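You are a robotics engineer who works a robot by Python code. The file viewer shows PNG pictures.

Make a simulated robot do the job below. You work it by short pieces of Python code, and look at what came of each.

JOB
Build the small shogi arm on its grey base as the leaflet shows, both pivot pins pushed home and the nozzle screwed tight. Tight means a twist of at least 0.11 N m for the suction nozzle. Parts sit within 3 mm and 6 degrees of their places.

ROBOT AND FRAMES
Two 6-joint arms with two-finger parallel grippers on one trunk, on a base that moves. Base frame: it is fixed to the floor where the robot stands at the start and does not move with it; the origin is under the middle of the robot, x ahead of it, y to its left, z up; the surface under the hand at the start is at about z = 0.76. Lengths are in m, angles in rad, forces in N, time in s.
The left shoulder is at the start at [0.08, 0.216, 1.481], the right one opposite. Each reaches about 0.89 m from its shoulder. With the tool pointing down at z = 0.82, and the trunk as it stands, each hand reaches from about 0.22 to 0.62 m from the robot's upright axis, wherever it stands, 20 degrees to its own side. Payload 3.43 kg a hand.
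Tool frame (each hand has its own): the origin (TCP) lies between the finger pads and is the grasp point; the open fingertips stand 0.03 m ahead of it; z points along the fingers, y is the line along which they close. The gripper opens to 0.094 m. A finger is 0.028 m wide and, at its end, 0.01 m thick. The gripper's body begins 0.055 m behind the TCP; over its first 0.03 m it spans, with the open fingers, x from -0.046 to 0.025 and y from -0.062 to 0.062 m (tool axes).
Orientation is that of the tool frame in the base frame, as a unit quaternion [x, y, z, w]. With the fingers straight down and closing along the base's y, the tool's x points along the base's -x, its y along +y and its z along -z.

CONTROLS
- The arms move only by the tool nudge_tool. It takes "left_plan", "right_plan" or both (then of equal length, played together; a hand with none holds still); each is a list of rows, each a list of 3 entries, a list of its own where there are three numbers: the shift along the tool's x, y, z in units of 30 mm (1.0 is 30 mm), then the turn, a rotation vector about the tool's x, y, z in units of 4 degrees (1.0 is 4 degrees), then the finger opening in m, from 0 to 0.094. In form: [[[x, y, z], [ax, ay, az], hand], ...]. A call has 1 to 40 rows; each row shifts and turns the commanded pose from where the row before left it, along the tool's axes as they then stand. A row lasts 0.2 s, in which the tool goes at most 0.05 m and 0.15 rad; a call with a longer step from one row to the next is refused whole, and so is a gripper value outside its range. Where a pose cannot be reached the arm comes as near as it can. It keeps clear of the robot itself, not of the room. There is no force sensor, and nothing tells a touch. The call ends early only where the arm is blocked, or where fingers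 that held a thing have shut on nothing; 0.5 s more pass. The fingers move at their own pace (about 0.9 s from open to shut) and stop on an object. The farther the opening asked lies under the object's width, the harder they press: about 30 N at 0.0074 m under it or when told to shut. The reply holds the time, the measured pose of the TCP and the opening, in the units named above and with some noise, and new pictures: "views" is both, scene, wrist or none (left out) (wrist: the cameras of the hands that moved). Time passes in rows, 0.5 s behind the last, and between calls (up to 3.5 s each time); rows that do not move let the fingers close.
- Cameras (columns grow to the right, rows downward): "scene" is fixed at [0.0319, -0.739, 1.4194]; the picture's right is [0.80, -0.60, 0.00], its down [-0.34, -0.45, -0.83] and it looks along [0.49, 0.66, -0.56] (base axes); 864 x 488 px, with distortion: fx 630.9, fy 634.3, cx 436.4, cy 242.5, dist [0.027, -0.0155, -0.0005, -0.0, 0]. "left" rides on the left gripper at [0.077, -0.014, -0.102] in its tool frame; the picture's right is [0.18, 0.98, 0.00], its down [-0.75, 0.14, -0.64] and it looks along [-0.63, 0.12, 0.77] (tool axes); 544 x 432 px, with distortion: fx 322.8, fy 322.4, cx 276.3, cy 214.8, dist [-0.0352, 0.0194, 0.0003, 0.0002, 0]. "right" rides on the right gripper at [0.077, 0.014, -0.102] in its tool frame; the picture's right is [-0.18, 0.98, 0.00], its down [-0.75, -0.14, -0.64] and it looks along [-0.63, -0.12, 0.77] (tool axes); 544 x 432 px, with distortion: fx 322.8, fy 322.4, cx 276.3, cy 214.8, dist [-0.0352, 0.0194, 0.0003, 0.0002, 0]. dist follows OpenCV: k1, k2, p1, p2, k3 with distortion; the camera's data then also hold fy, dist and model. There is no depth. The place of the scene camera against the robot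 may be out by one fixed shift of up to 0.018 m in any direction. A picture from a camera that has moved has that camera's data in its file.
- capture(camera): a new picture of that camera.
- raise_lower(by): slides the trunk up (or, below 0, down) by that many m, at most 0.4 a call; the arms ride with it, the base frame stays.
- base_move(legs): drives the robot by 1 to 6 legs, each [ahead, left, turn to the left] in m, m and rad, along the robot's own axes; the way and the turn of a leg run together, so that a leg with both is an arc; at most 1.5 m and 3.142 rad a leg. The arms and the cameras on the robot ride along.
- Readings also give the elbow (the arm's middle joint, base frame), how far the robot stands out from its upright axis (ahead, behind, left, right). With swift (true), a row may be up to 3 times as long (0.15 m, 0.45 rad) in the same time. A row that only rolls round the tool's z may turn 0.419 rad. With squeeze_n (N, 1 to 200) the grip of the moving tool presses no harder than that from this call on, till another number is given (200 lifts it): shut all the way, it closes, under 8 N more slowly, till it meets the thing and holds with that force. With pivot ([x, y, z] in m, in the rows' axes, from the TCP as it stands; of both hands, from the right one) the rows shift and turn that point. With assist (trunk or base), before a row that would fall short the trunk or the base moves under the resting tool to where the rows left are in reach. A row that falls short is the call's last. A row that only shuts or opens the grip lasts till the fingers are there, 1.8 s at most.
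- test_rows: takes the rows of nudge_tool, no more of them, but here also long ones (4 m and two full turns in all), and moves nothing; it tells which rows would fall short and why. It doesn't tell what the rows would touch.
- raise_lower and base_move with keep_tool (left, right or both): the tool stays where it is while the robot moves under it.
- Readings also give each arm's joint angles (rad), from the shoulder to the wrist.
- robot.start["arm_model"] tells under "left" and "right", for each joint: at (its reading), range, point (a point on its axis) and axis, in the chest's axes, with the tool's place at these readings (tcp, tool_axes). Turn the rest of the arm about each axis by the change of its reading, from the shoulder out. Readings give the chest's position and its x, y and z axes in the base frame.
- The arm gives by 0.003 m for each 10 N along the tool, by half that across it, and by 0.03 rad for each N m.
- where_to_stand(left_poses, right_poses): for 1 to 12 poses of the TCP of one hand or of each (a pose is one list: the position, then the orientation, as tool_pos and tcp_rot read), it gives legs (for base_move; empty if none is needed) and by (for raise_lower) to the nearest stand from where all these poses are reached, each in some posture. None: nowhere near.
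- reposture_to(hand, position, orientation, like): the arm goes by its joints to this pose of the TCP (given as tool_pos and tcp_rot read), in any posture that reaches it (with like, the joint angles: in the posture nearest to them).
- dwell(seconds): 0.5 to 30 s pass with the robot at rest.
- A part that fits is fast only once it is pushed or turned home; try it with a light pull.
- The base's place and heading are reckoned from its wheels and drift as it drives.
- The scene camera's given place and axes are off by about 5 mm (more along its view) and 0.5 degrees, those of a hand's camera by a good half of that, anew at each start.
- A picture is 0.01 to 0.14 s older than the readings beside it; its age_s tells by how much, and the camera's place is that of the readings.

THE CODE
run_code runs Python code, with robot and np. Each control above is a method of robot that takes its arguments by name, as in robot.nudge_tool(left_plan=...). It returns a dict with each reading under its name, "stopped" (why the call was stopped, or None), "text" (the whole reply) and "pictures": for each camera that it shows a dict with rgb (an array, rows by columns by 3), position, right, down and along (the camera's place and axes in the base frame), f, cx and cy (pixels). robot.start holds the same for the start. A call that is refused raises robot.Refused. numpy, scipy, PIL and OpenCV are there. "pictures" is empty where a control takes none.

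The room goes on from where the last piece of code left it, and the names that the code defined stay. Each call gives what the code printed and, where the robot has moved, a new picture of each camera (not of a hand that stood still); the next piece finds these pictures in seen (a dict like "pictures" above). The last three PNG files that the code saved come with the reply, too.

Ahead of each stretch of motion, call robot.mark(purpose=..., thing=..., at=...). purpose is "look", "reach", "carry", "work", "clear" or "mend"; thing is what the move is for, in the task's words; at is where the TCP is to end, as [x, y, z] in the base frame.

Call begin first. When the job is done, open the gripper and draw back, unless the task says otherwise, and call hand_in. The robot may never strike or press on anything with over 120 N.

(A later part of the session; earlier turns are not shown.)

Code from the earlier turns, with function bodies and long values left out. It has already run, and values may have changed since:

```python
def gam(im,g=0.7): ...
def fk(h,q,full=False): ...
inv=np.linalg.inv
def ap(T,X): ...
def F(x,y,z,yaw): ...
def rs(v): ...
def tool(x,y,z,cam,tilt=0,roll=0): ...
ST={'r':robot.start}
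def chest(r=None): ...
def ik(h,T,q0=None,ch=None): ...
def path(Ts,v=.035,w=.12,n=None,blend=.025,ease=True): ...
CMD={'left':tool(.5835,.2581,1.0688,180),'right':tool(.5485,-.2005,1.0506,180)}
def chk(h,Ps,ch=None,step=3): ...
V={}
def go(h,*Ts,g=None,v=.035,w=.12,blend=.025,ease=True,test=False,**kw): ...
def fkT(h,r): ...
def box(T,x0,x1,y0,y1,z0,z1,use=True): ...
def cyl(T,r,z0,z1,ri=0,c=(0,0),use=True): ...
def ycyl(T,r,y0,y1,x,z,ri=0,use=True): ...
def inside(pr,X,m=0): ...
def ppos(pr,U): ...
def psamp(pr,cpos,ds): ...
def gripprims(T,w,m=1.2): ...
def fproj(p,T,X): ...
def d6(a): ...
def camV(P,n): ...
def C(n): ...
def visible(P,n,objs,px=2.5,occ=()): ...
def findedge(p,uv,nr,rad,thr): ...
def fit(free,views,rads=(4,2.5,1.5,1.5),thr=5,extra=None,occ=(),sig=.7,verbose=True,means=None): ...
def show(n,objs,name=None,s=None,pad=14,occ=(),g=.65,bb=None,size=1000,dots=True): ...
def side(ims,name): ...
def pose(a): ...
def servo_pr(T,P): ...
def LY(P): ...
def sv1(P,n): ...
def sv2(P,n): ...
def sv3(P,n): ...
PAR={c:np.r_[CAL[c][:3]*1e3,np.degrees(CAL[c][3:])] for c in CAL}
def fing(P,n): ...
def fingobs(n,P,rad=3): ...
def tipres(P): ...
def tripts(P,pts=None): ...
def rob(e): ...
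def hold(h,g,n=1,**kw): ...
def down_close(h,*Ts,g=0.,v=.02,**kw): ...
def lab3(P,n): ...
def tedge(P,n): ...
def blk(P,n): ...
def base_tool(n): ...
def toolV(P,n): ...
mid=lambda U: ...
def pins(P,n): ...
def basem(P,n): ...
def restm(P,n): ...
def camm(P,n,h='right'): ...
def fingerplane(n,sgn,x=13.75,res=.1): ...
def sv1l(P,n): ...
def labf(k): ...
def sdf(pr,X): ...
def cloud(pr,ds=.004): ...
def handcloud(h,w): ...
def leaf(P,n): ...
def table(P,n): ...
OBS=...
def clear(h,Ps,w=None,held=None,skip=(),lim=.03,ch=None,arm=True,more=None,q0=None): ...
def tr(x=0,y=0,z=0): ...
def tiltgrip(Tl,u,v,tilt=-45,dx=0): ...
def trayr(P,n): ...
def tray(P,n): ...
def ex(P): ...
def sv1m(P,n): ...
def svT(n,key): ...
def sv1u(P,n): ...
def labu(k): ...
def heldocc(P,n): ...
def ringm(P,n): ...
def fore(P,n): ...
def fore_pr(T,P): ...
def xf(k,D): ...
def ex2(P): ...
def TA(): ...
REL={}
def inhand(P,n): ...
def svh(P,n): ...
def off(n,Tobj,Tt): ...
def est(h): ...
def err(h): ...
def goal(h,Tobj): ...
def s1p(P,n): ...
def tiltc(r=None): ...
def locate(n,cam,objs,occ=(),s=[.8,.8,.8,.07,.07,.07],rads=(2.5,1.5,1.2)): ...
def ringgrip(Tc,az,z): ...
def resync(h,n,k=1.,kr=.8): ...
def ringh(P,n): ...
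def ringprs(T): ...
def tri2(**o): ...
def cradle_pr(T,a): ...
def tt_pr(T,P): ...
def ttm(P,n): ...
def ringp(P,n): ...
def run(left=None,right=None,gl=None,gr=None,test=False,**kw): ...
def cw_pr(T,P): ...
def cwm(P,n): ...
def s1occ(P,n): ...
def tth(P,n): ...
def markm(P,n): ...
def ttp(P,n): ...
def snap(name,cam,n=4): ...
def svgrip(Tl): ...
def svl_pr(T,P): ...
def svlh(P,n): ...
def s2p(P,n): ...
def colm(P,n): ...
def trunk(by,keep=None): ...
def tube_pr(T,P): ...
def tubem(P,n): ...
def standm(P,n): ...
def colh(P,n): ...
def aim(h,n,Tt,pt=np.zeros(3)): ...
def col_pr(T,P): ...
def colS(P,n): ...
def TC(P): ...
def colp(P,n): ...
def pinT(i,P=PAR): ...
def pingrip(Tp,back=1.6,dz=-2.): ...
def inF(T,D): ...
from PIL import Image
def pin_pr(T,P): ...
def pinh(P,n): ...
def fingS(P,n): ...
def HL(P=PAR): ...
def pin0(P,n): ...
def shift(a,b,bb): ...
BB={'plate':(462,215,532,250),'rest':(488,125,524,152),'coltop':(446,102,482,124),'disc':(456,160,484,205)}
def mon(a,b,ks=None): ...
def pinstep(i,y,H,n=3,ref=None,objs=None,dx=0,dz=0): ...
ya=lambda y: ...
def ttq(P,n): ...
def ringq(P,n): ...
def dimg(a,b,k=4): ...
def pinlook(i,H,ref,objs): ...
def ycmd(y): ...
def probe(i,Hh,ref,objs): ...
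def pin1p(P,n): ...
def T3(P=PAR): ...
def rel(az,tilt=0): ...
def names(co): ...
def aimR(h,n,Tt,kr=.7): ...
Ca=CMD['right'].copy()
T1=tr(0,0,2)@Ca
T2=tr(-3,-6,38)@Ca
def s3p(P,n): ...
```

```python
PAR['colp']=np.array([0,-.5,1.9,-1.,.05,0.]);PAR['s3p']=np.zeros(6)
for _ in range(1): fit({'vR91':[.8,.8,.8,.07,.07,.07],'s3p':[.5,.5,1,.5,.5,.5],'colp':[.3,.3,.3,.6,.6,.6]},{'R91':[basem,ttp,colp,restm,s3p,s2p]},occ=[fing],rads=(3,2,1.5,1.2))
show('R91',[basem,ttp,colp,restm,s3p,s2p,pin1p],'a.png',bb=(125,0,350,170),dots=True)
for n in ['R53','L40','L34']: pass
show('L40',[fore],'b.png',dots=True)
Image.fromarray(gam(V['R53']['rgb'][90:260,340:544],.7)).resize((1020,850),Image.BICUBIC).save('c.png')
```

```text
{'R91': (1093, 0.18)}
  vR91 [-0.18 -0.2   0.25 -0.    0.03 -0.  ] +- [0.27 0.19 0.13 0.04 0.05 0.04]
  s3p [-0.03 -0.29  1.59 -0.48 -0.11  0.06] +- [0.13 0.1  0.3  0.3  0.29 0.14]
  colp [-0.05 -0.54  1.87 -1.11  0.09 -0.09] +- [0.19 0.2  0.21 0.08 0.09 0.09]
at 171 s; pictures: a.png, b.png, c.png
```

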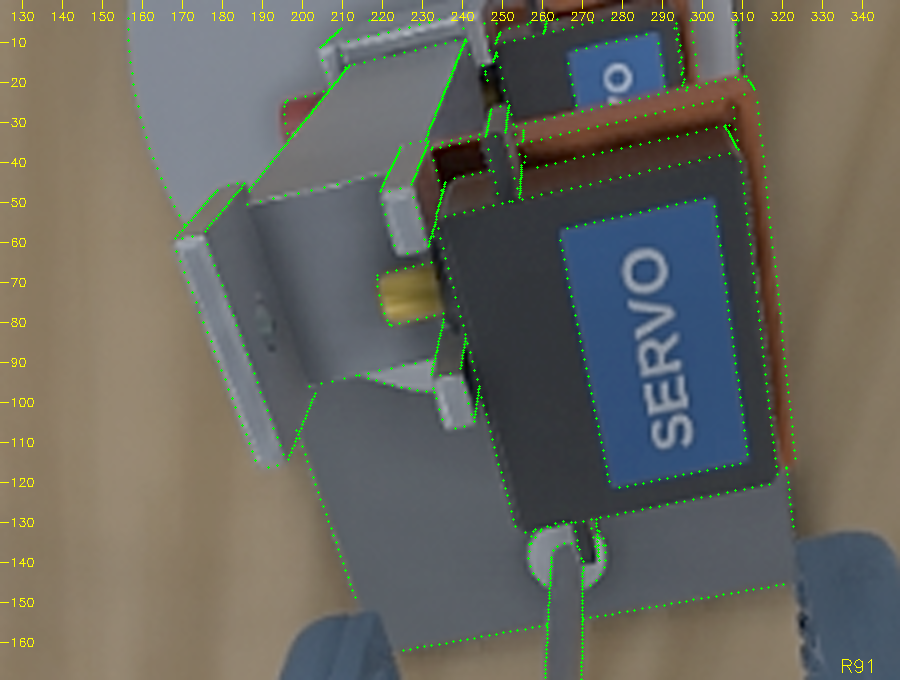

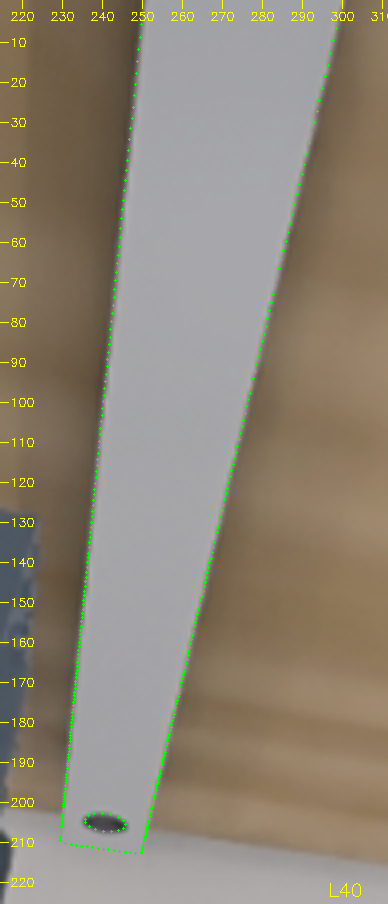

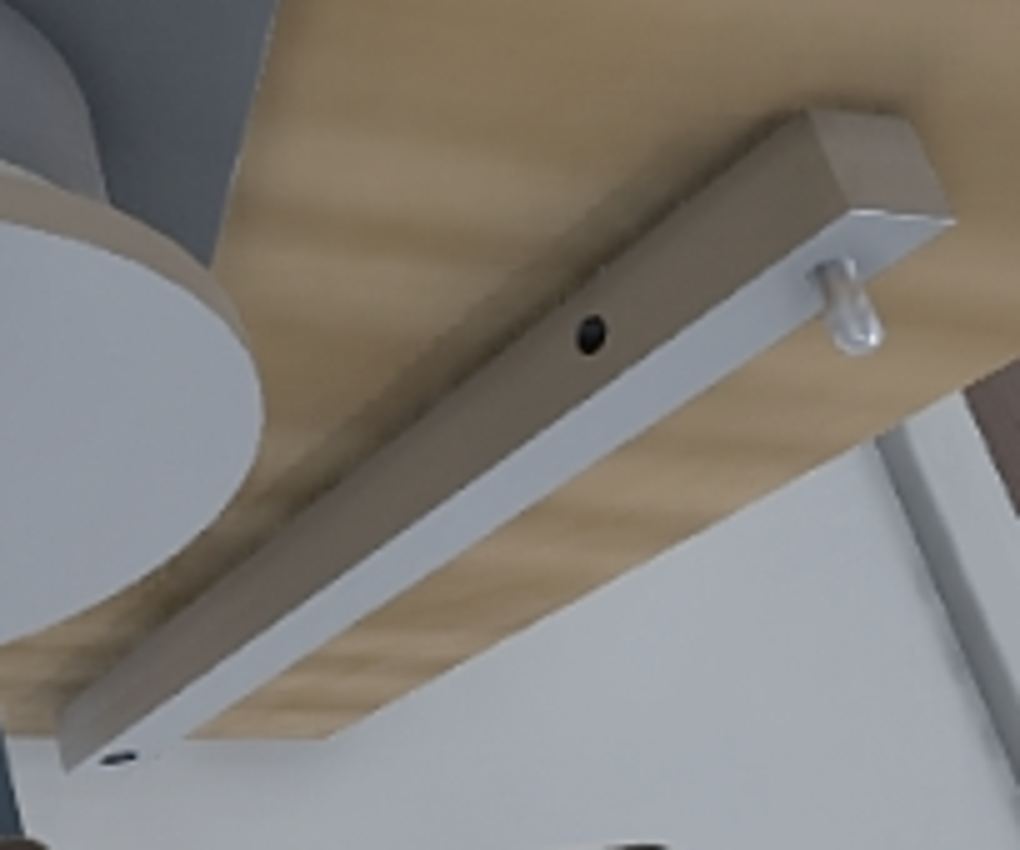

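```python
OBS['s3']=s3p
fit({'fa':[1,1,.3,.5],'fad':[1,1,.3,.5,1,1,1,.3,.3]},{n:[fore] for n in ['R53','R54','R57','R68','R84','L40']},occ=[fing,ttp,colp,s2p],rads=(2.5,1.5,1.2))
show('R53',[fore],'a.png',bb=(420,95,544,190),dots=True)
def chz(z): c=chest().copy();c[2,3]=z;return c
FG=tool(.05,0,.0375,180,25)
def TF(P=PAR): return TC(P)@tr(0,0,141.5)
for z in (1.39,1.41,1.425):
    print('chest',z);clear('left',[pose(PAR['fa'])@FG],w=.04,ch=chz(z),skip=['fore'])
    for PT_ in (0,10,20):
        G=pingrip(pinT(0),dz=-4);clear('right',[G,inF(pinT(0),tr(0,-24,0))@G],w=.03,ch=chz(z),skip=['pins'])
for z in (1.41,1.44,1.47,1.498):
    print('place',z);clear('left',[TF()@tr(0,0,40)@FG,TF()@FG],w=.034,ch=chz(z),skip=['fore'])
```

```text
{'R53': (305, 0.13), 'R54': (312, 0.1), 'R57': (300, 0.13), 'R68': (308, 0.1), 'R84': (211, 0.11), 'L40': (257, 0.08)}
  fa [789.64 337.9  760.59 -11.  ] +- [0.14 0.04 0.05 0.02]
  fad [-47.75 214.76  10.06  18.45 -33.05  10.6  200.2    3.16   4.91] +- [0.15 0.53 0.02 0.06 0.21 0.2  0.4  0.1  0.18]
chest 1.39
clear: {'fing-table': (np.float64(4.4), 0)}
  ik err 0.0000 qmin [-0.15  0.48  0.88  0.02 -0.92 -0.05] qmax [-0.15  0.48  0.88  0.02 -0.92 -0.05] last [-0.15  0.48  0.88  0.02 -0.92 -0.05]
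clear: {'fing-blk': (np.float64(2.4), 0), 'fing-table': (np.float64(16.9), 1)}
  ik err 0.0000 qmin [ 0.99 -0.1   1.69  0.   -1.64 -0.82] qmax [ 1.04 -0.05  1.74  0.   -1.64 -0.76] last [ 1.04 -0.1   1.74  0.   -1.64 -0.82]
clear: {'fing-blk': (np.float64(2.4), 0), 'fing-table': (np.float64(12.0), 1)}
  ik err 0.0000 qmin [ 1.08 -0.17  1.75  0.13 -1.52 -0.92] qmax [ 1.14 -0.13  1.79  0.14 -1.51 -0.85] last [ 1.14 -0.17  1.79  0.14 -1.52 -0.92]
clear: {'fing-blk': (np.float64(2.4), 0), 'fing-table': (np.float64(7.3), 1)}
  ik err 0.0000 qmin [ 1.18 -0.23  1.77  0.29 -1.4  -1.05] qmax [ 1.25 -0.19  1.8   0.3  -1.38 -0.98] last [ 1.25 -0.23  1.8   0.3  -1.4  -1.05]
chest 1.41
clear: {'fing-table': (np.float64(4.4), 0)}
  ik err 0.0000 qmin [-0.15  0.52  0.75  0.02 -0.83 -0.06] qmax [-0.15  0.52  0.75  0.02 -0.83 -0.06] last [-0.15  0.52  0.75  0.02 -0.83 -0.06]
clear: {'fing-blk': (np.float64(2.4), 0), 'fing-table': (np.float64(16.9), 1)}
  ik err 0.0000 qmin [ 0.99 -0.09  1.63  0.   -1.58 -0.82] qmax [ 1.04 -0.05  1.68  0.   -1.58 -0.76] last [ 1.04 -0.09  1.68  0.   -1.58 -0.82]
clear: {'fing-blk': (np.float64(2.4), 0), 'fing-table': (np.float64(12.0), 1)}
  ik err 0.0000 qmin [ 1.08 -0.16  1.68  0.13 -1.46 -0.92] qmax [ 1.14 -0.12  1.72  0.14 -1.45 -0.86] last [ 1.14 -0.16  1.72  0.14 -1.46 -0.92]
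clear: {'fing-blk': (np.float64(2.4), 0), 'fing-table': (np.float64(7.3), 1)}
  ik err 0.0000 qmin [ 1.18 -0.22  1.7   0.29 -1.34 -1.07] qmax [ 1.25 -0.18  1.73  0.31 -1.32 -1.  ] last [ 1.25 -0.22  1.73  0.31 -1.34 -1.07]
chest 1.425
clear: {'fing-table': (np.float64(4.4), 0)}
  ik err 0.0000 qmin [-0.15  0.56  0.63  0.03 -0.75 -0.06] qmax [-0.15  0.56  0.63  0.03 -0.75 -0.06] last [-0.15  0.56  0.63  0.03 -0.75 -0.06]
clear: {'fing-blk': (np.float64(2.4), 0), 'fing-table': (np.float64(16.9), 1)}
  ik err 0.0000 qmin [ 0.99 -0.09  1.57  0.   -1.53 -0.82] qmax [ 1.04 -0.04  1.62  0.   -1.53 -0.76] last [ 1.04 -0.09  1.62  0.   -1.53 -0.82]
clear: {'fing-blk': (np.float64(2.4), 0), 'fing-table': (np.float64(12.0), 1)}
  ik err 0.0000 qmin [ 1.08 -0.16  1.63  0.13 -1.41 -0.93] qmax [ 1.14 -0.12  1.67  0.14 -1.4  -0.87] last [ 1.14 -0.16  1.67  0.14 -1.41 -0.93]
clear: {'fing-blk': (np.float64(2.4), 0), 'fing-table': (np.float64(7.3), 1)}
  ik err 0.0000 qmin [ 1.18 -0.21  1.65  0.3  -1.3  -1.09] qmax [ 1.25 -0.17  1.68  0.31 -1.28 -1.02] last [ 1.25 -0.21  1.68  0.31 -1.3  -1.09]
place 1.41
clear: {'fing-s3': (np.float64(5.8), 1), 'fing-col': (np.float64(13.6), 1)}
  ik err 0.0000 qmin [-0.41  0.55  1.34  0.37 -1.74 -0.9 ] qmax [-0.41  0.58  1.42  0.37 -1.64 -0.86] last [-0.41  0.55  1.34  0.37 -1.64 -0.9 ]
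place 1.44
clear: {'fing-s3': (np.float64(5.8), 1), 'fing-col': (np.float64(13.6), 1)}
  ik err 0.0000 qmin [-0.41  0.53  1.27  0.37 -1.67 -0.93] qmax [-0.41  0.56  1.36  0.37 -1.56 -0.89] last [-0.41  0.53  1.27  0.37 -1.56 -0.93]
place 1.47
clear: {'fing-s3': (np.float64(5.8), 1), 'fing-col': (np.float64(13.6), 1)}
  ik err 0.0000 qmin [-0.41  0.52  1.19  0.37 -1.59 -0.96] qmax [-0.41  0.54  1.29  0.37 -1.48 -0.92] last [-0.41  0.52  1.19  0.37 -1.48 -0.96]
place 1.498
clear: {'fing-s3': (np.float64(5.8), 1), 'fing-col': (np.float64(13.6), 1)}
  ik err 0.0000 qmin [-0.41  0.53  1.1   0.37 -1.51 -0.99] qmax [-0.41  0.53  1.22  0.37 -1.4  -0.95] last [-0.41  0.53  1.1   0.37 -1.4  -0.99]
at 171 s; pictures: a.png
```

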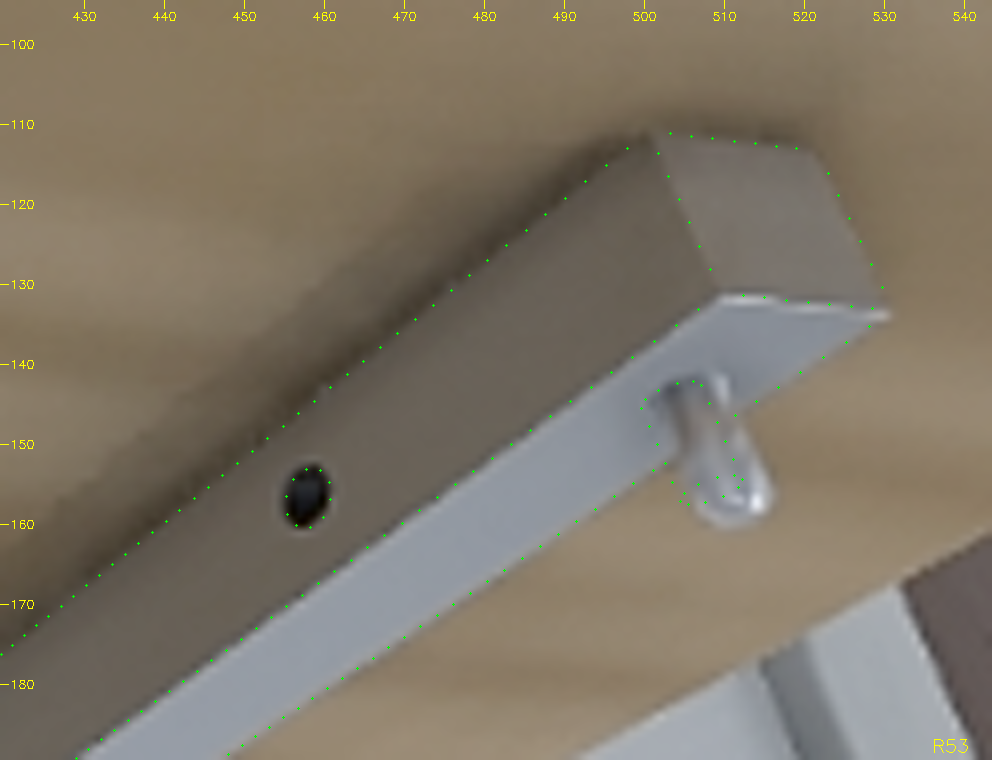

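```python
PT_=5;DZ=88
GP=pingrip(pinT(0),back=2.,dz=-6);GF=pose(PAR['fa'])@FG
preR=tr(0,0,26+DZ)@GP;preL=tr(0,0,26+DZ)@GF
way=[CMD['right'],tool(.70,.07,1.045,122,2),tool(.59,-.10,1.0,150,5),tool(.47,-.25,.94,164,5),preR]
PR=path(way,v=.042);PL=path([CMD['left'],preL],n=len(PR))
clear('right',PR,w=.046);clear('left',PL,w=.04)
clear('right',[tr(0,0,-DZ)@preR],w=.032,ch=chz(1.41));clear('left',[tr(0,0,-DZ)@preL],w=.04,ch=chz(1.41))
robot.mark(purpose='reach',thing='forearm (left hand) and upper pivot pin (right hand)',at=GF[:3,3].tolist())
r=run(left=PL,right=PR,gl=.04,gr=.032)
trunk(-DZ*1e-3)
locate('R92','right',[blk,pin0,tubem],rads=(5,3,1.5,1.2))
locate('L92','left',[fore,basem,restm,ttp],occ=[fing],rads=(5,3,1.5,1.2))
show('R92',[blk,pin0,tubem],'a.png',bb=(0,0,544,300),dots=True)
show('L92',[fore,basem,restm,ttp],'b.png',bb=(0,0,544,300),dots=True)
```

```text
clear: {'fing-s3': (np.float64(29.2), 0)}
  ik err 0.0000 qmin [-0.27 -0.16  1.27 -0.04 -1.95 -0.8 ] qmax [ 1.03  0.54  1.97  0.06 -1.59  1.63] last [ 1.03 -0.09  1.74  0.06 -1.59 -0.8 ]
clear: {}
  ik err 0.0000 qmin [-0.15  0.39  0.91  0.02 -1.21 -0.07] qmax [-0.13  0.47  1.26  0.03 -0.95 -0.05] last [-0.15  0.47  0.91  0.02 -0.95 -0.05]
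clear: {'fing-blk': (np.float64(5.9), 0), 'fing-pins': (np.float64(17.4), 0)}
  ik err 0.0000 qmin [ 1.03 -0.09  1.74  0.06 -1.59 -0.8 ] qmax [ 1.03 -0.09  1.74  0.06 -1.59 -0.8 ] last [ 1.03 -0.09  1.74  0.06 -1.59 -0.8 ]
clear: {'fing-fore': (np.float64(15.5), 0)}
  ik err 0.0000 qmin [-0.15  0.47  0.91  0.02 -0.95 -0.05] qmax [-0.15  0.47  0.91  0.02 -0.95 -0.05] last [-0.15  0.47  0.91  0.02 -0.95 -0.05]
left rows 17 [0.8399 0.3293 0.9141] az 169.25 zdir [ 0.4183 -0.0749 -0.9052] err mm [1.2 0.9 2. ] rot [ 0.25 -0.19  0.25] w 0.0398 q [-0.152, 0.473, 0.0, 0.918, 0.012, -0.953, -0.044]
right rows 17 [ 0.4415 -0.2926  0.9179] az 167.25 zdir [ 0.0845 -0.0175 -0.9963] err mm [ 0.6  0.1 -0.2] rot [ 0.1   0.03 -0.11] w 0.032 q [1.03, -0.093, 0.0, 1.742, 0.063, -1.59, -0.799]
t 174.7 chest [0.1764, 0.2037, 1.4978] stopped None
t 176.3 chest [0.1762, 0.2053, 1.411] stopped None
{'R92': (305, 0.12)}
  vR92 [ 1.06 -0.79 -0.48  0.05 -0.06 -0.02] +- [0.18 0.14 0.18 0.05 0.06 0.04]
R92 [ 0.4398 -0.2921  0.8302] az 167.63 zdir [ 0.0839 -0.0201 -0.9963] vs cmd [-1.14  0.57  0.05]
{'L92': (424, 0.17)}
  vL92 [ 0.07 -0.91 -0.15  0.12  0.05 -0.04] +- [0.16 0.16 0.2  0.06 0.06 0.03]
L92 [0.8386 0.3289 0.8263] az 169.26 zdir [ 0.4158 -0.0747 -0.9064] vs cmd [-0.09  0.49  2.19]
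at 176 s; pictures: scene, right, left, a.png, b.png
```

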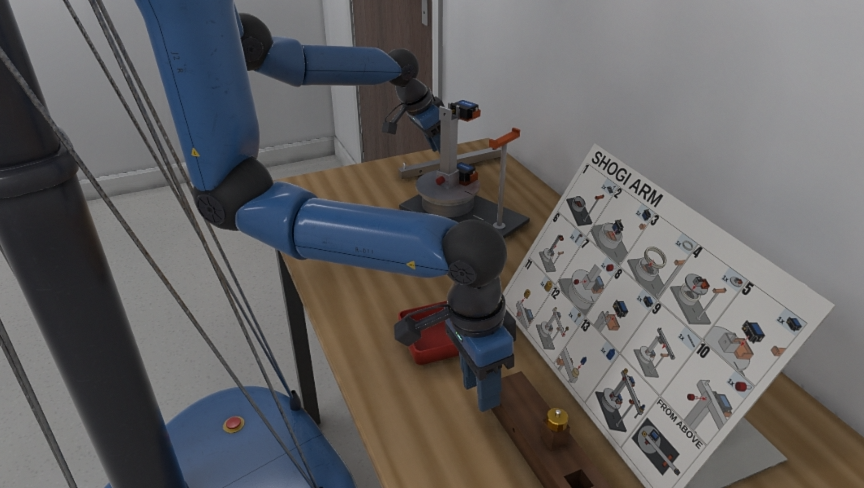

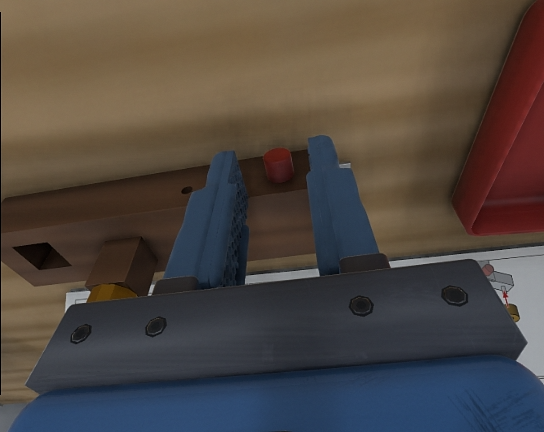

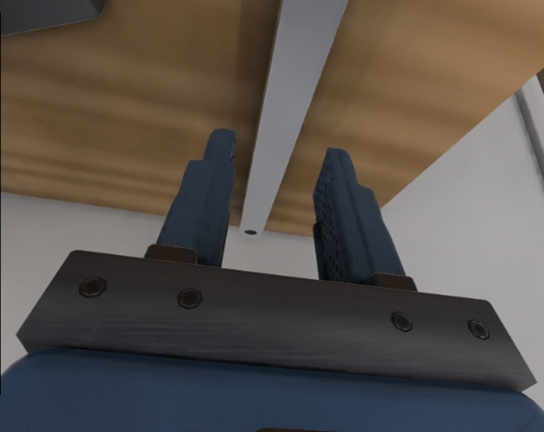

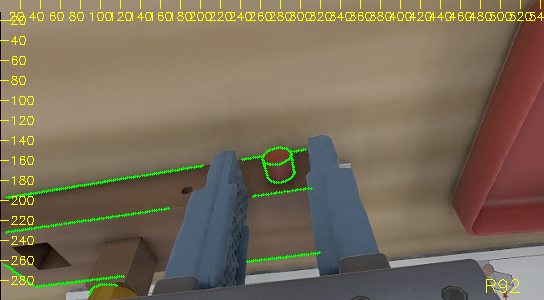

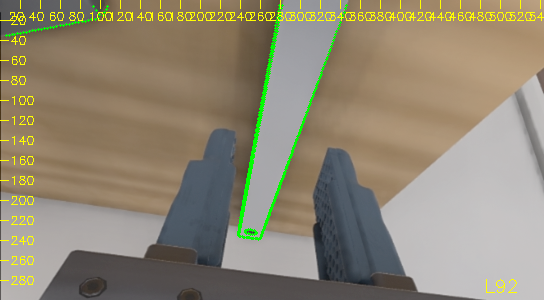

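```python
resync('right','R92',1,.3);resync('left','L92',1,.5)
PR=path([CMD['right'],GP],n=4);PL=path([CMD['left'],GF],n=4)
r=run(left=PL+[GF]*2,right=PR+[GP]*2,gl=[.04]*5+[0],gr=[.032]*5+[0])
locate('R93','right',[blk,pin0],occ=[fing],rads=(3,1.5,1.2))
snap('L93','left');fa0=PAR['fa'].copy()
fit({'vL93':[.8,.8,.8,.07,.07,.07],'fa':[.15,1,.05,.5]},{'L93':[fore,basem]},occ=[fing],rads=(4,2.5,1.5,1.2))
REL['right']=inv(toolV(PAR,'R93'))@pinT(0);REL['left']=inv(toolV(PAR,'L93'))@pose(PAR['fa']);PAR['h']=np.zeros(6)
off(0,inv(REL['left']),FG)
snap('S93','scene',8)
show('R93',[blk,pin0],'a.png',bb=(230,100,330,200),dots=True)
show('L93',[fore,basem],'b.png',bb=(0,0,400,300),dots=True)
show('S93',[fore],'c.png',bb=(390,130,520,190),dots=True)
```

```text
left rows 6 [0.8392 0.3287 0.7984] az 168.69 zdir [ 0.4142 -0.0766 -0.907 ] err mm [0.5 0.3 0.3] rot [ 0.4   0.02 -0.31] w 0.0195 q [-0.15, 0.52, 0.0, 0.745, 0.021, -0.827, -0.061]
right rows 6 [ 0.4428 -0.2932  0.8035] az 167.24 zdir [ 0.0823 -0.0193 -0.9964] err mm [ 1.9 -0.5 -0.6] rot [-0.    0.16 -0.11] w 0.0134 q [1.025, -0.084, 0.0, 1.649, 0.061, -1.504, -0.799]
t 178.4 chest [0.1765, 0.2052, 1.411] stopped None
{'R93': (161, 0.12)}
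  vR93 [ 0.15 -0.57  0.05  0.02 -0.01 -0.02] +- [0.34 0.33 0.36 0.06 0.07 0.05]
R93 [ 0.4421 -0.2929  0.8035] az 167.18 zdir [ 0.0829 -0.0202 -0.9964] vs cmd [ 1.15 -0.22 -0.64]
{'L93': (264, 0.1)}
  vL93 [ 0.06 -0.42  0.11 -0.05  0.    0.01] +- [0.22 0.24 0.21 0.06 0.07 0.07]
  fa [789.64 339.29 760.59 -11.18] +- [0.15 0.2  0.05 0.07]
offset in target frame mm [-0.15 -0.28  0.31] deg [-0.32  0.03  0.28]
at 178 s; pictures: scene, right, left, a.png, b.png, c.png
```

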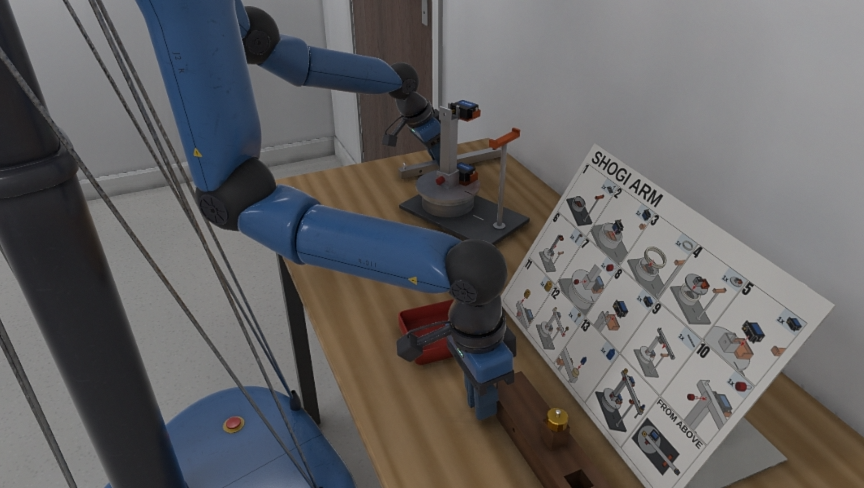

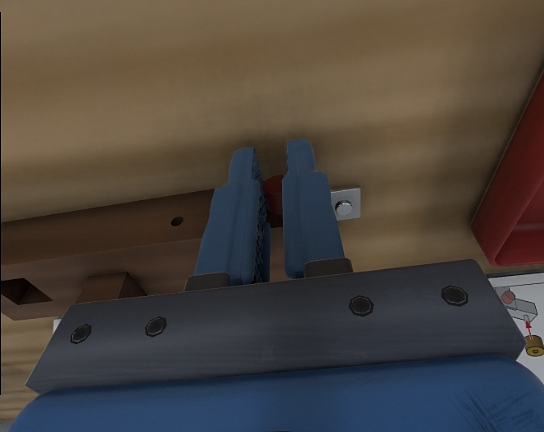

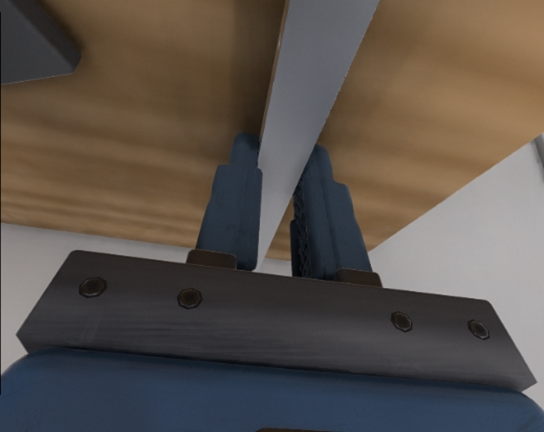

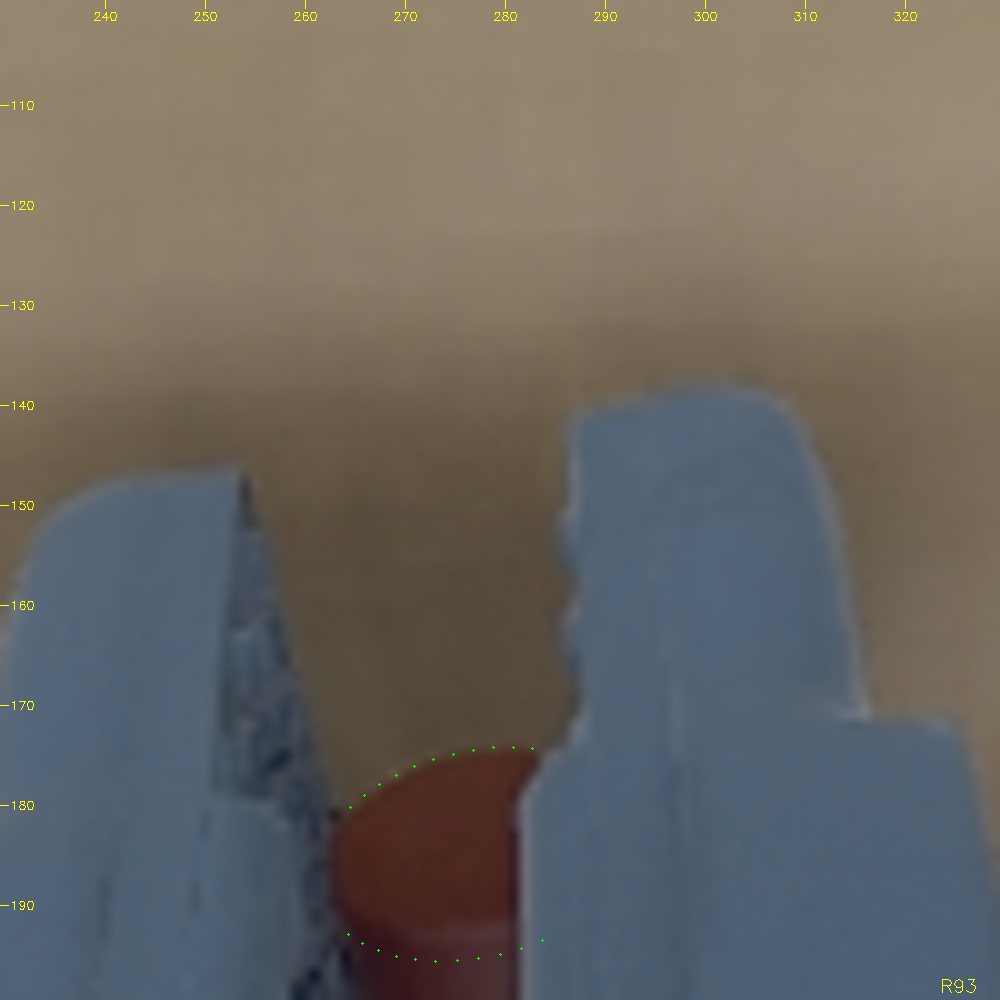

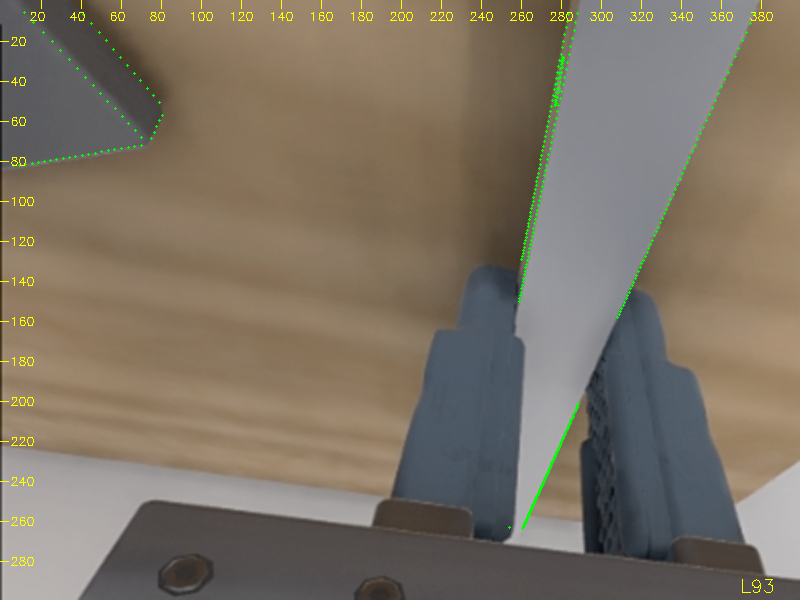

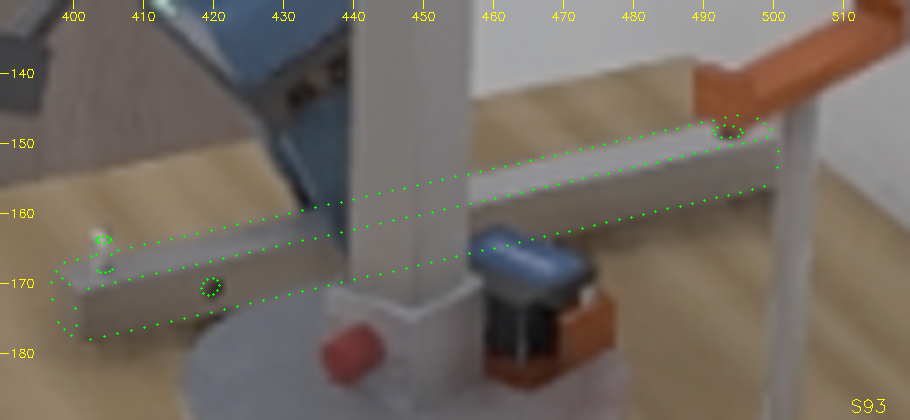

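```python
PAR['hl']=np.zeros(6)
def inL(P,n): return toolV(P,n if V[n]['cam']=='left' else V[n]['viaL'])@REL['left']@d6(P['hl'])
def foreh(P,n): return fore_pr(inL(P,n),P)
def goalL(T): return T@inv(REL['left']@d6(PAR['hl']))
TR1=inF(pinT(0),tr(0,-26,0))@CMD['right'];TL1=tr(0,0,35)@CMD['left']
robot.mark(purpose='carry',thing='forearm (left hand) and upper pivot pin (right hand)',at=goalL(TF())[:3,3].tolist())
r=run(left=path([CMD['left'],TL1],n=5),right=path([CMD['right'],TR1],n=5))
locate('R94','right',[blk],occ=[fing,pinh],rads=(3,1.5,1.2))
snap('L94','left');fit({'hl':[.1,.5,.5,.3,1,.5]},{'L94':[foreh]},occ=[fing],rads=(4,2.5,1.5,1.2))
snap('S94','scene',12);V['S94']['via']='R94';V['S94']['viaL']='L94'
show('S94',[pinh,blk],'a.png',bb=(455,385,510,430),size=900,dots=True)
show('R94',[pinh],'b.png',bb=(245,160,305,240),size=900,dots=True)
show('S94',[foreh],'c.png',bb=(390,110,520,180),dots=True)
```

```text
left rows 5 [0.8392 0.3288 0.8313] az 168.80 zdir [ 0.4125 -0.0761 -0.9078] err mm [ 0.5  0.4 -1.8] rot [ 0.38  0.13 -0.2 ] w 0.0195 q [-0.152, 0.466, 0.0, 0.949, 0.017, -0.981, -0.054]
right rows 5 [ 0.4174 -0.2866  0.8043] az 167.24 zdir [ 0.0823 -0.0193 -0.9964] err mm [1.8 0.4 0.2] rot [-0.    0.16 -0.11] w 0.0134 q [1.087, -0.134, 0.0, 1.7, 0.066, -1.51, -0.864]
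t 179.7 chest [0.1766, 0.2052, 1.411] stopped None
{'R94': (133, 0.11)}
  vR94 [-0.47  0.    0.35 -0.01 -0.02 -0.  ] +- [0.4  0.8  0.36 0.06 0.07 0.06]
R94 [ 0.4166 -0.2859  0.8035] az 167.24 zdir [ 0.0836 -0.0182 -0.9963] vs cmd [ 1.05  1.03 -0.62]
{'L94': (167, 0.1)}
  hl [ 0.    0.03 -0.12 -0.09  0.19  0.04] +- [0.1  0.07 0.18 0.19 0.38 0.11]
at 180 s; pictures: scene, right, left, a.png, b.png, c.png
```

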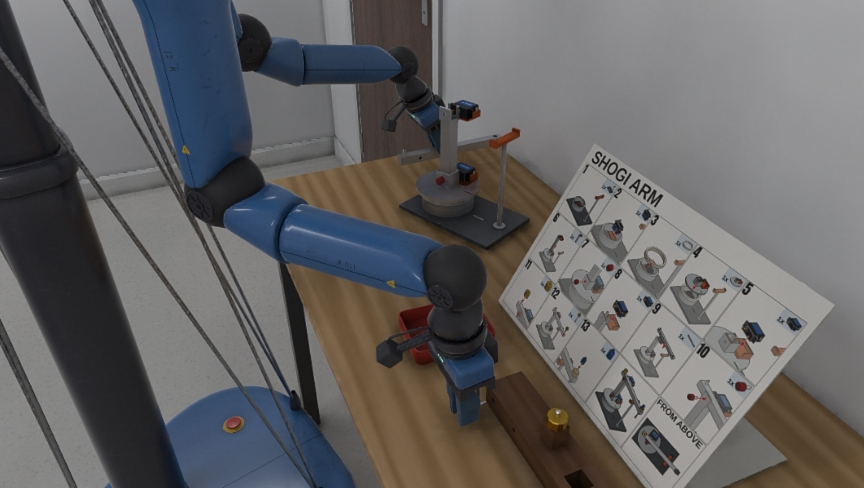

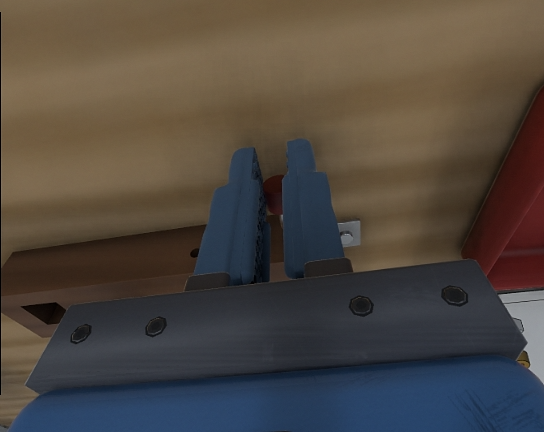

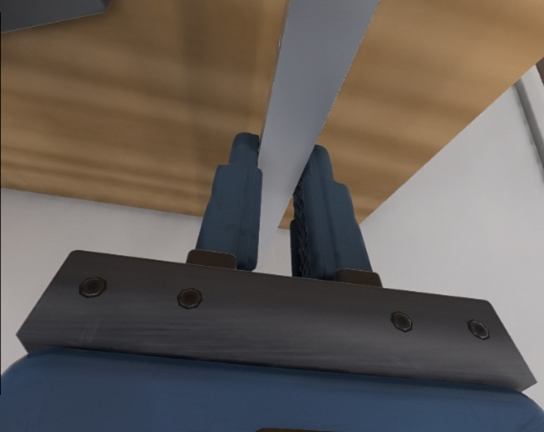

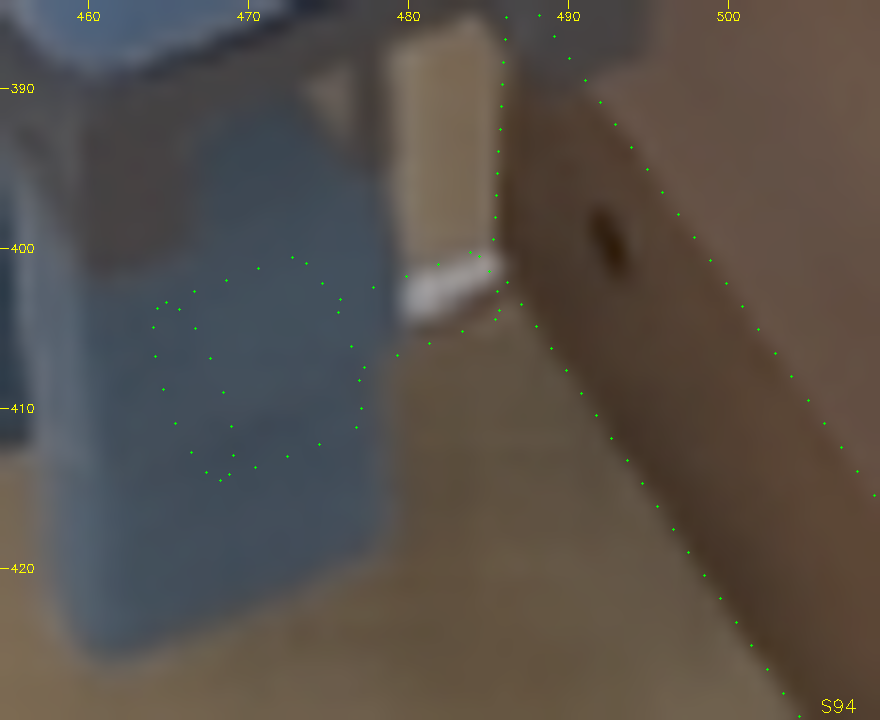

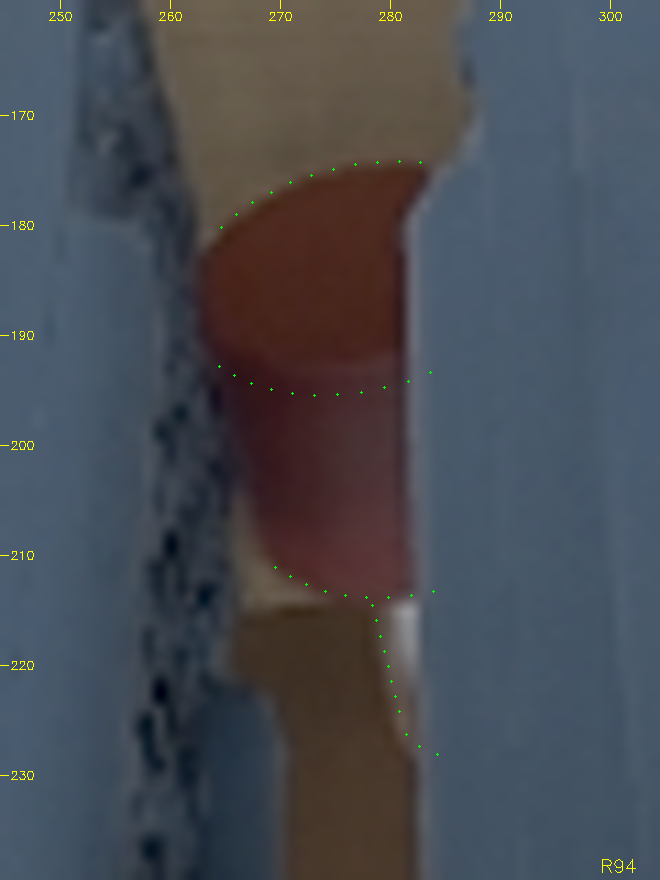

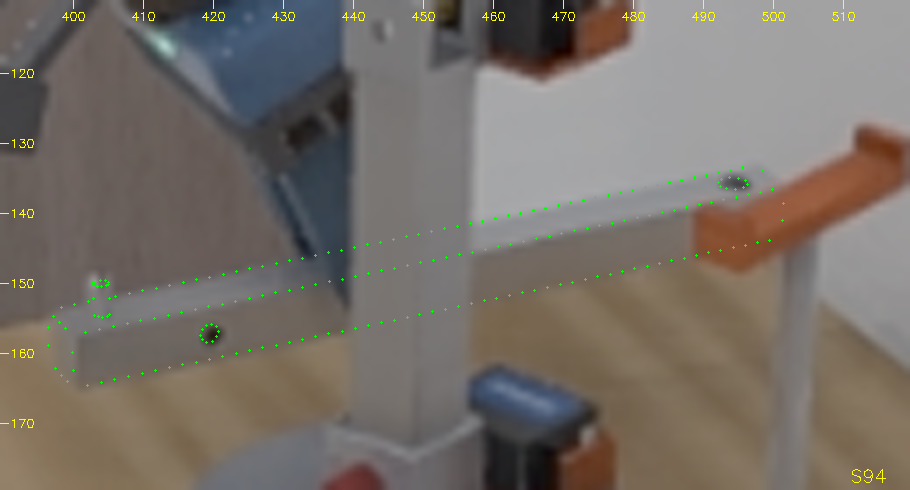

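```python
OBS.pop('fore');OBS.pop('pins')
PAR['hl'][:]=0
def TF(P=PAR): return TC(P)@tr(0,0,141.)
preL=goalL(TF()@tr(0,0,29))
CL=tr(0,0,DZ)@CMD['left'];CR=tr(0,0,DZ)@CMD['right']
f0=CL@REL['left']
wayL=[CL,goalL(F(.786,.325,.965,-17)),goalL(F(.775,.275,1.012,-38)),goalL(F(.757,.205,1.014,-68)),tr(0,0,14)@preL,preL]
w_=ap(pose(PAR['ttp']),[.065,-.118,0]);WR=tool(w_[0],w_[1],1.0,186,27)
wayR=[CR,tool(.47,-.225,.945,170,9),tool(.58,-.07,.99,178,18),WR]
PL=path(wayL,v=.035,w=.1);PR=path(wayR,n=len(PL));print(len(PL))
clear('left',PL,held=fore_pr(REL['left'],PAR)[:2],ch=chz(1.499));clear('right',PR,held=pin_pr(REL['right'],PAR),ch=chz(1.499))
trunk(DZ*1e-3)
run(left=PL,right=PR,test=True)
```

```text
16
clear: {'held-col': (np.float64(7.5), 15), 'held-s3': (np.float64(10.1), 15), 'fing-s3': (np.float64(22.8), 15), 'held-rest': (np.float64(28.9), 15)}
  ik err 0.0000 qmin [-0.41  0.42  1.01  0.02 -1.51 -0.96] qmax [-0.16  0.53  1.39  0.36 -1.02 -0.06] last [-0.41  0.52  1.19  0.36 -1.47 -0.96]
clear: {}
  ik err 0.0000 qmin [-0.28 -0.27  1.73 -0.08 -1.59 -0.85] qmax [ 1.07 -0.13  2.07  0.11 -1.37  0.18] last [-0.28 -0.13  1.97 -0.08 -1.37  0.18]
t 181.3 chest [0.1767, 0.2028, 1.4978] stopped None
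every row is in reach
at 181 s; pictures: scene, right, left
```

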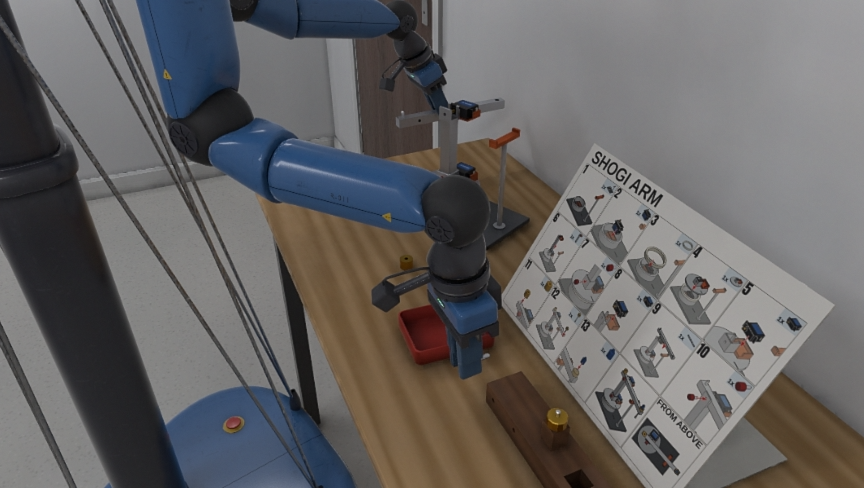

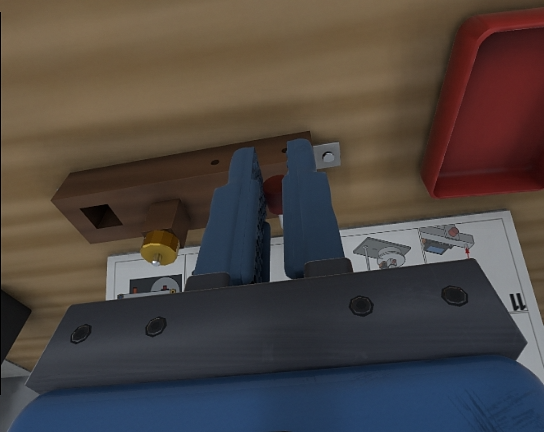

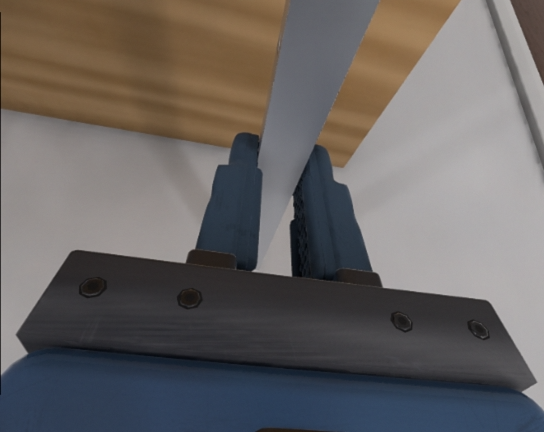

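```python
from scipy.spatial import cKDTree
def armarm(PL,PR,hl=(),hr=(),wl=None,wr=None,ch=None):
    ch=chest() if ch is None else ch
    cl={h:np.vstack(list(handcloud(h,ST['r'][h+'_width'] if w is None else w).values())+[cloud(p,.003) for p in hd]) for h,w,hd in (('left',wl,hl),('right',wr,hr))}
    out=[];q={'left':None,'right':None};t=np.linspace(0,1,30)[:,None];out2=[]
    for a,b in zip(PL,PR):
        X={'left':ap(a,cl['left']),'right':ap(b,cl['right'])};A={}
        for h,T in (('left',a),('right',b)):
            q[h],e=ik(h,T,q[h],ch);pts=ap(ch,np.array(fk(h,q[h],True)[2]));A[h]=np.vstack([pts[1]+t*(pts[3]-pts[1]),pts[3]+t*(pts[4]-pts[3]),pts[4]+t*(pts[5]-pts[4])])
        tl,tr_=cKDTree(X['left']),cKDTree(X['right'])
        out.append(tl.query(X['right'])[0].min());out2.append(min(tl.query(A['right'])[0].min()-.052,tr_.query(A['left'])[0].min()-.052,cKDTree(A['left']).query(A['right'])[0].min()-.104))
    print('hand-hand %.1f @%d, arm %.1f @%d'%(min(out)*1e3,np.argmin(out),min(out2)*1e3,np.argmin(out2)));return min(min(out),min(out2))
snap('R95','right')
d=armarm(PL,PR,fore_pr(REL['left'],PAR)[:2],pin_pr(REL['right'],PAR));assert d>.015
r=run(left=PL+[PL[-1]],right=PR+[PR[-1]])
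snap('L96','left');snap('R96','right');V['R96']['viaL']='L96';snap('S96','scene',8);V['S96'].update(via='R96',viaL='L96')
VSG=[.8,.8,.8,.07,.07,.07]
fit({'vR96':VSG},{'R96':[basem,ringp,ttp,restm,s2p]},occ=[fing,pinh,colp,foreh],rads=(4,2.5,1.5,1.2))
show('R96',[basem,ringp,ttp,restm,s2p,colp,s3p,foreh,pin1p],'a.png',bb=(270,30,544,270),dots=True)
show('L96',[restm,colp,s3p,foreh],'b.png',bb=(130,0,480,280),dots=True)
```

```text
hand-hand 47.3 @15, arm 93.9 @15
left rows 17 [0.8263 0.2827 1.0209] az 154.06 zdir [ 0.3805 -0.1763 -0.9078] err mm [ 67.8 159.8  -5.6] rot [ 0.84 -0.92 53.19] w 0.0195 q [-0.202, 0.428, 0.0, 1.335, 0.099, -1.339, -0.258]
right rows 17 [ 0.4875 -0.2     0.9516] az 171.13 zdir [ 0.1835 -0.0282 -0.9826] err mm [-154.9 -285.4  -48.4] rot [  0.43  16.34 -14.76] w 0.0134 q [0.756, -0.25, 0.0, 1.984, 0.103, -1.581, -0.59]
t 182.8 chest [0.1768, 0.2026, 1.4979] stopped None
!! right hand out of reach, approached as far as the arm can: row 5 (row 5: the arm would meet the robot's body; short by 0.004 m and 0.0 rad)
{'R96': (122, 0.16)}
  vR96 [ 0.34 -0.09  0.44  0.02  0.04 -0.02] +- [0.55 0.54 0.62 0.06 0.06 0.06]
at 183 s; pictures: scene, right, left, a.png, b.png
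```

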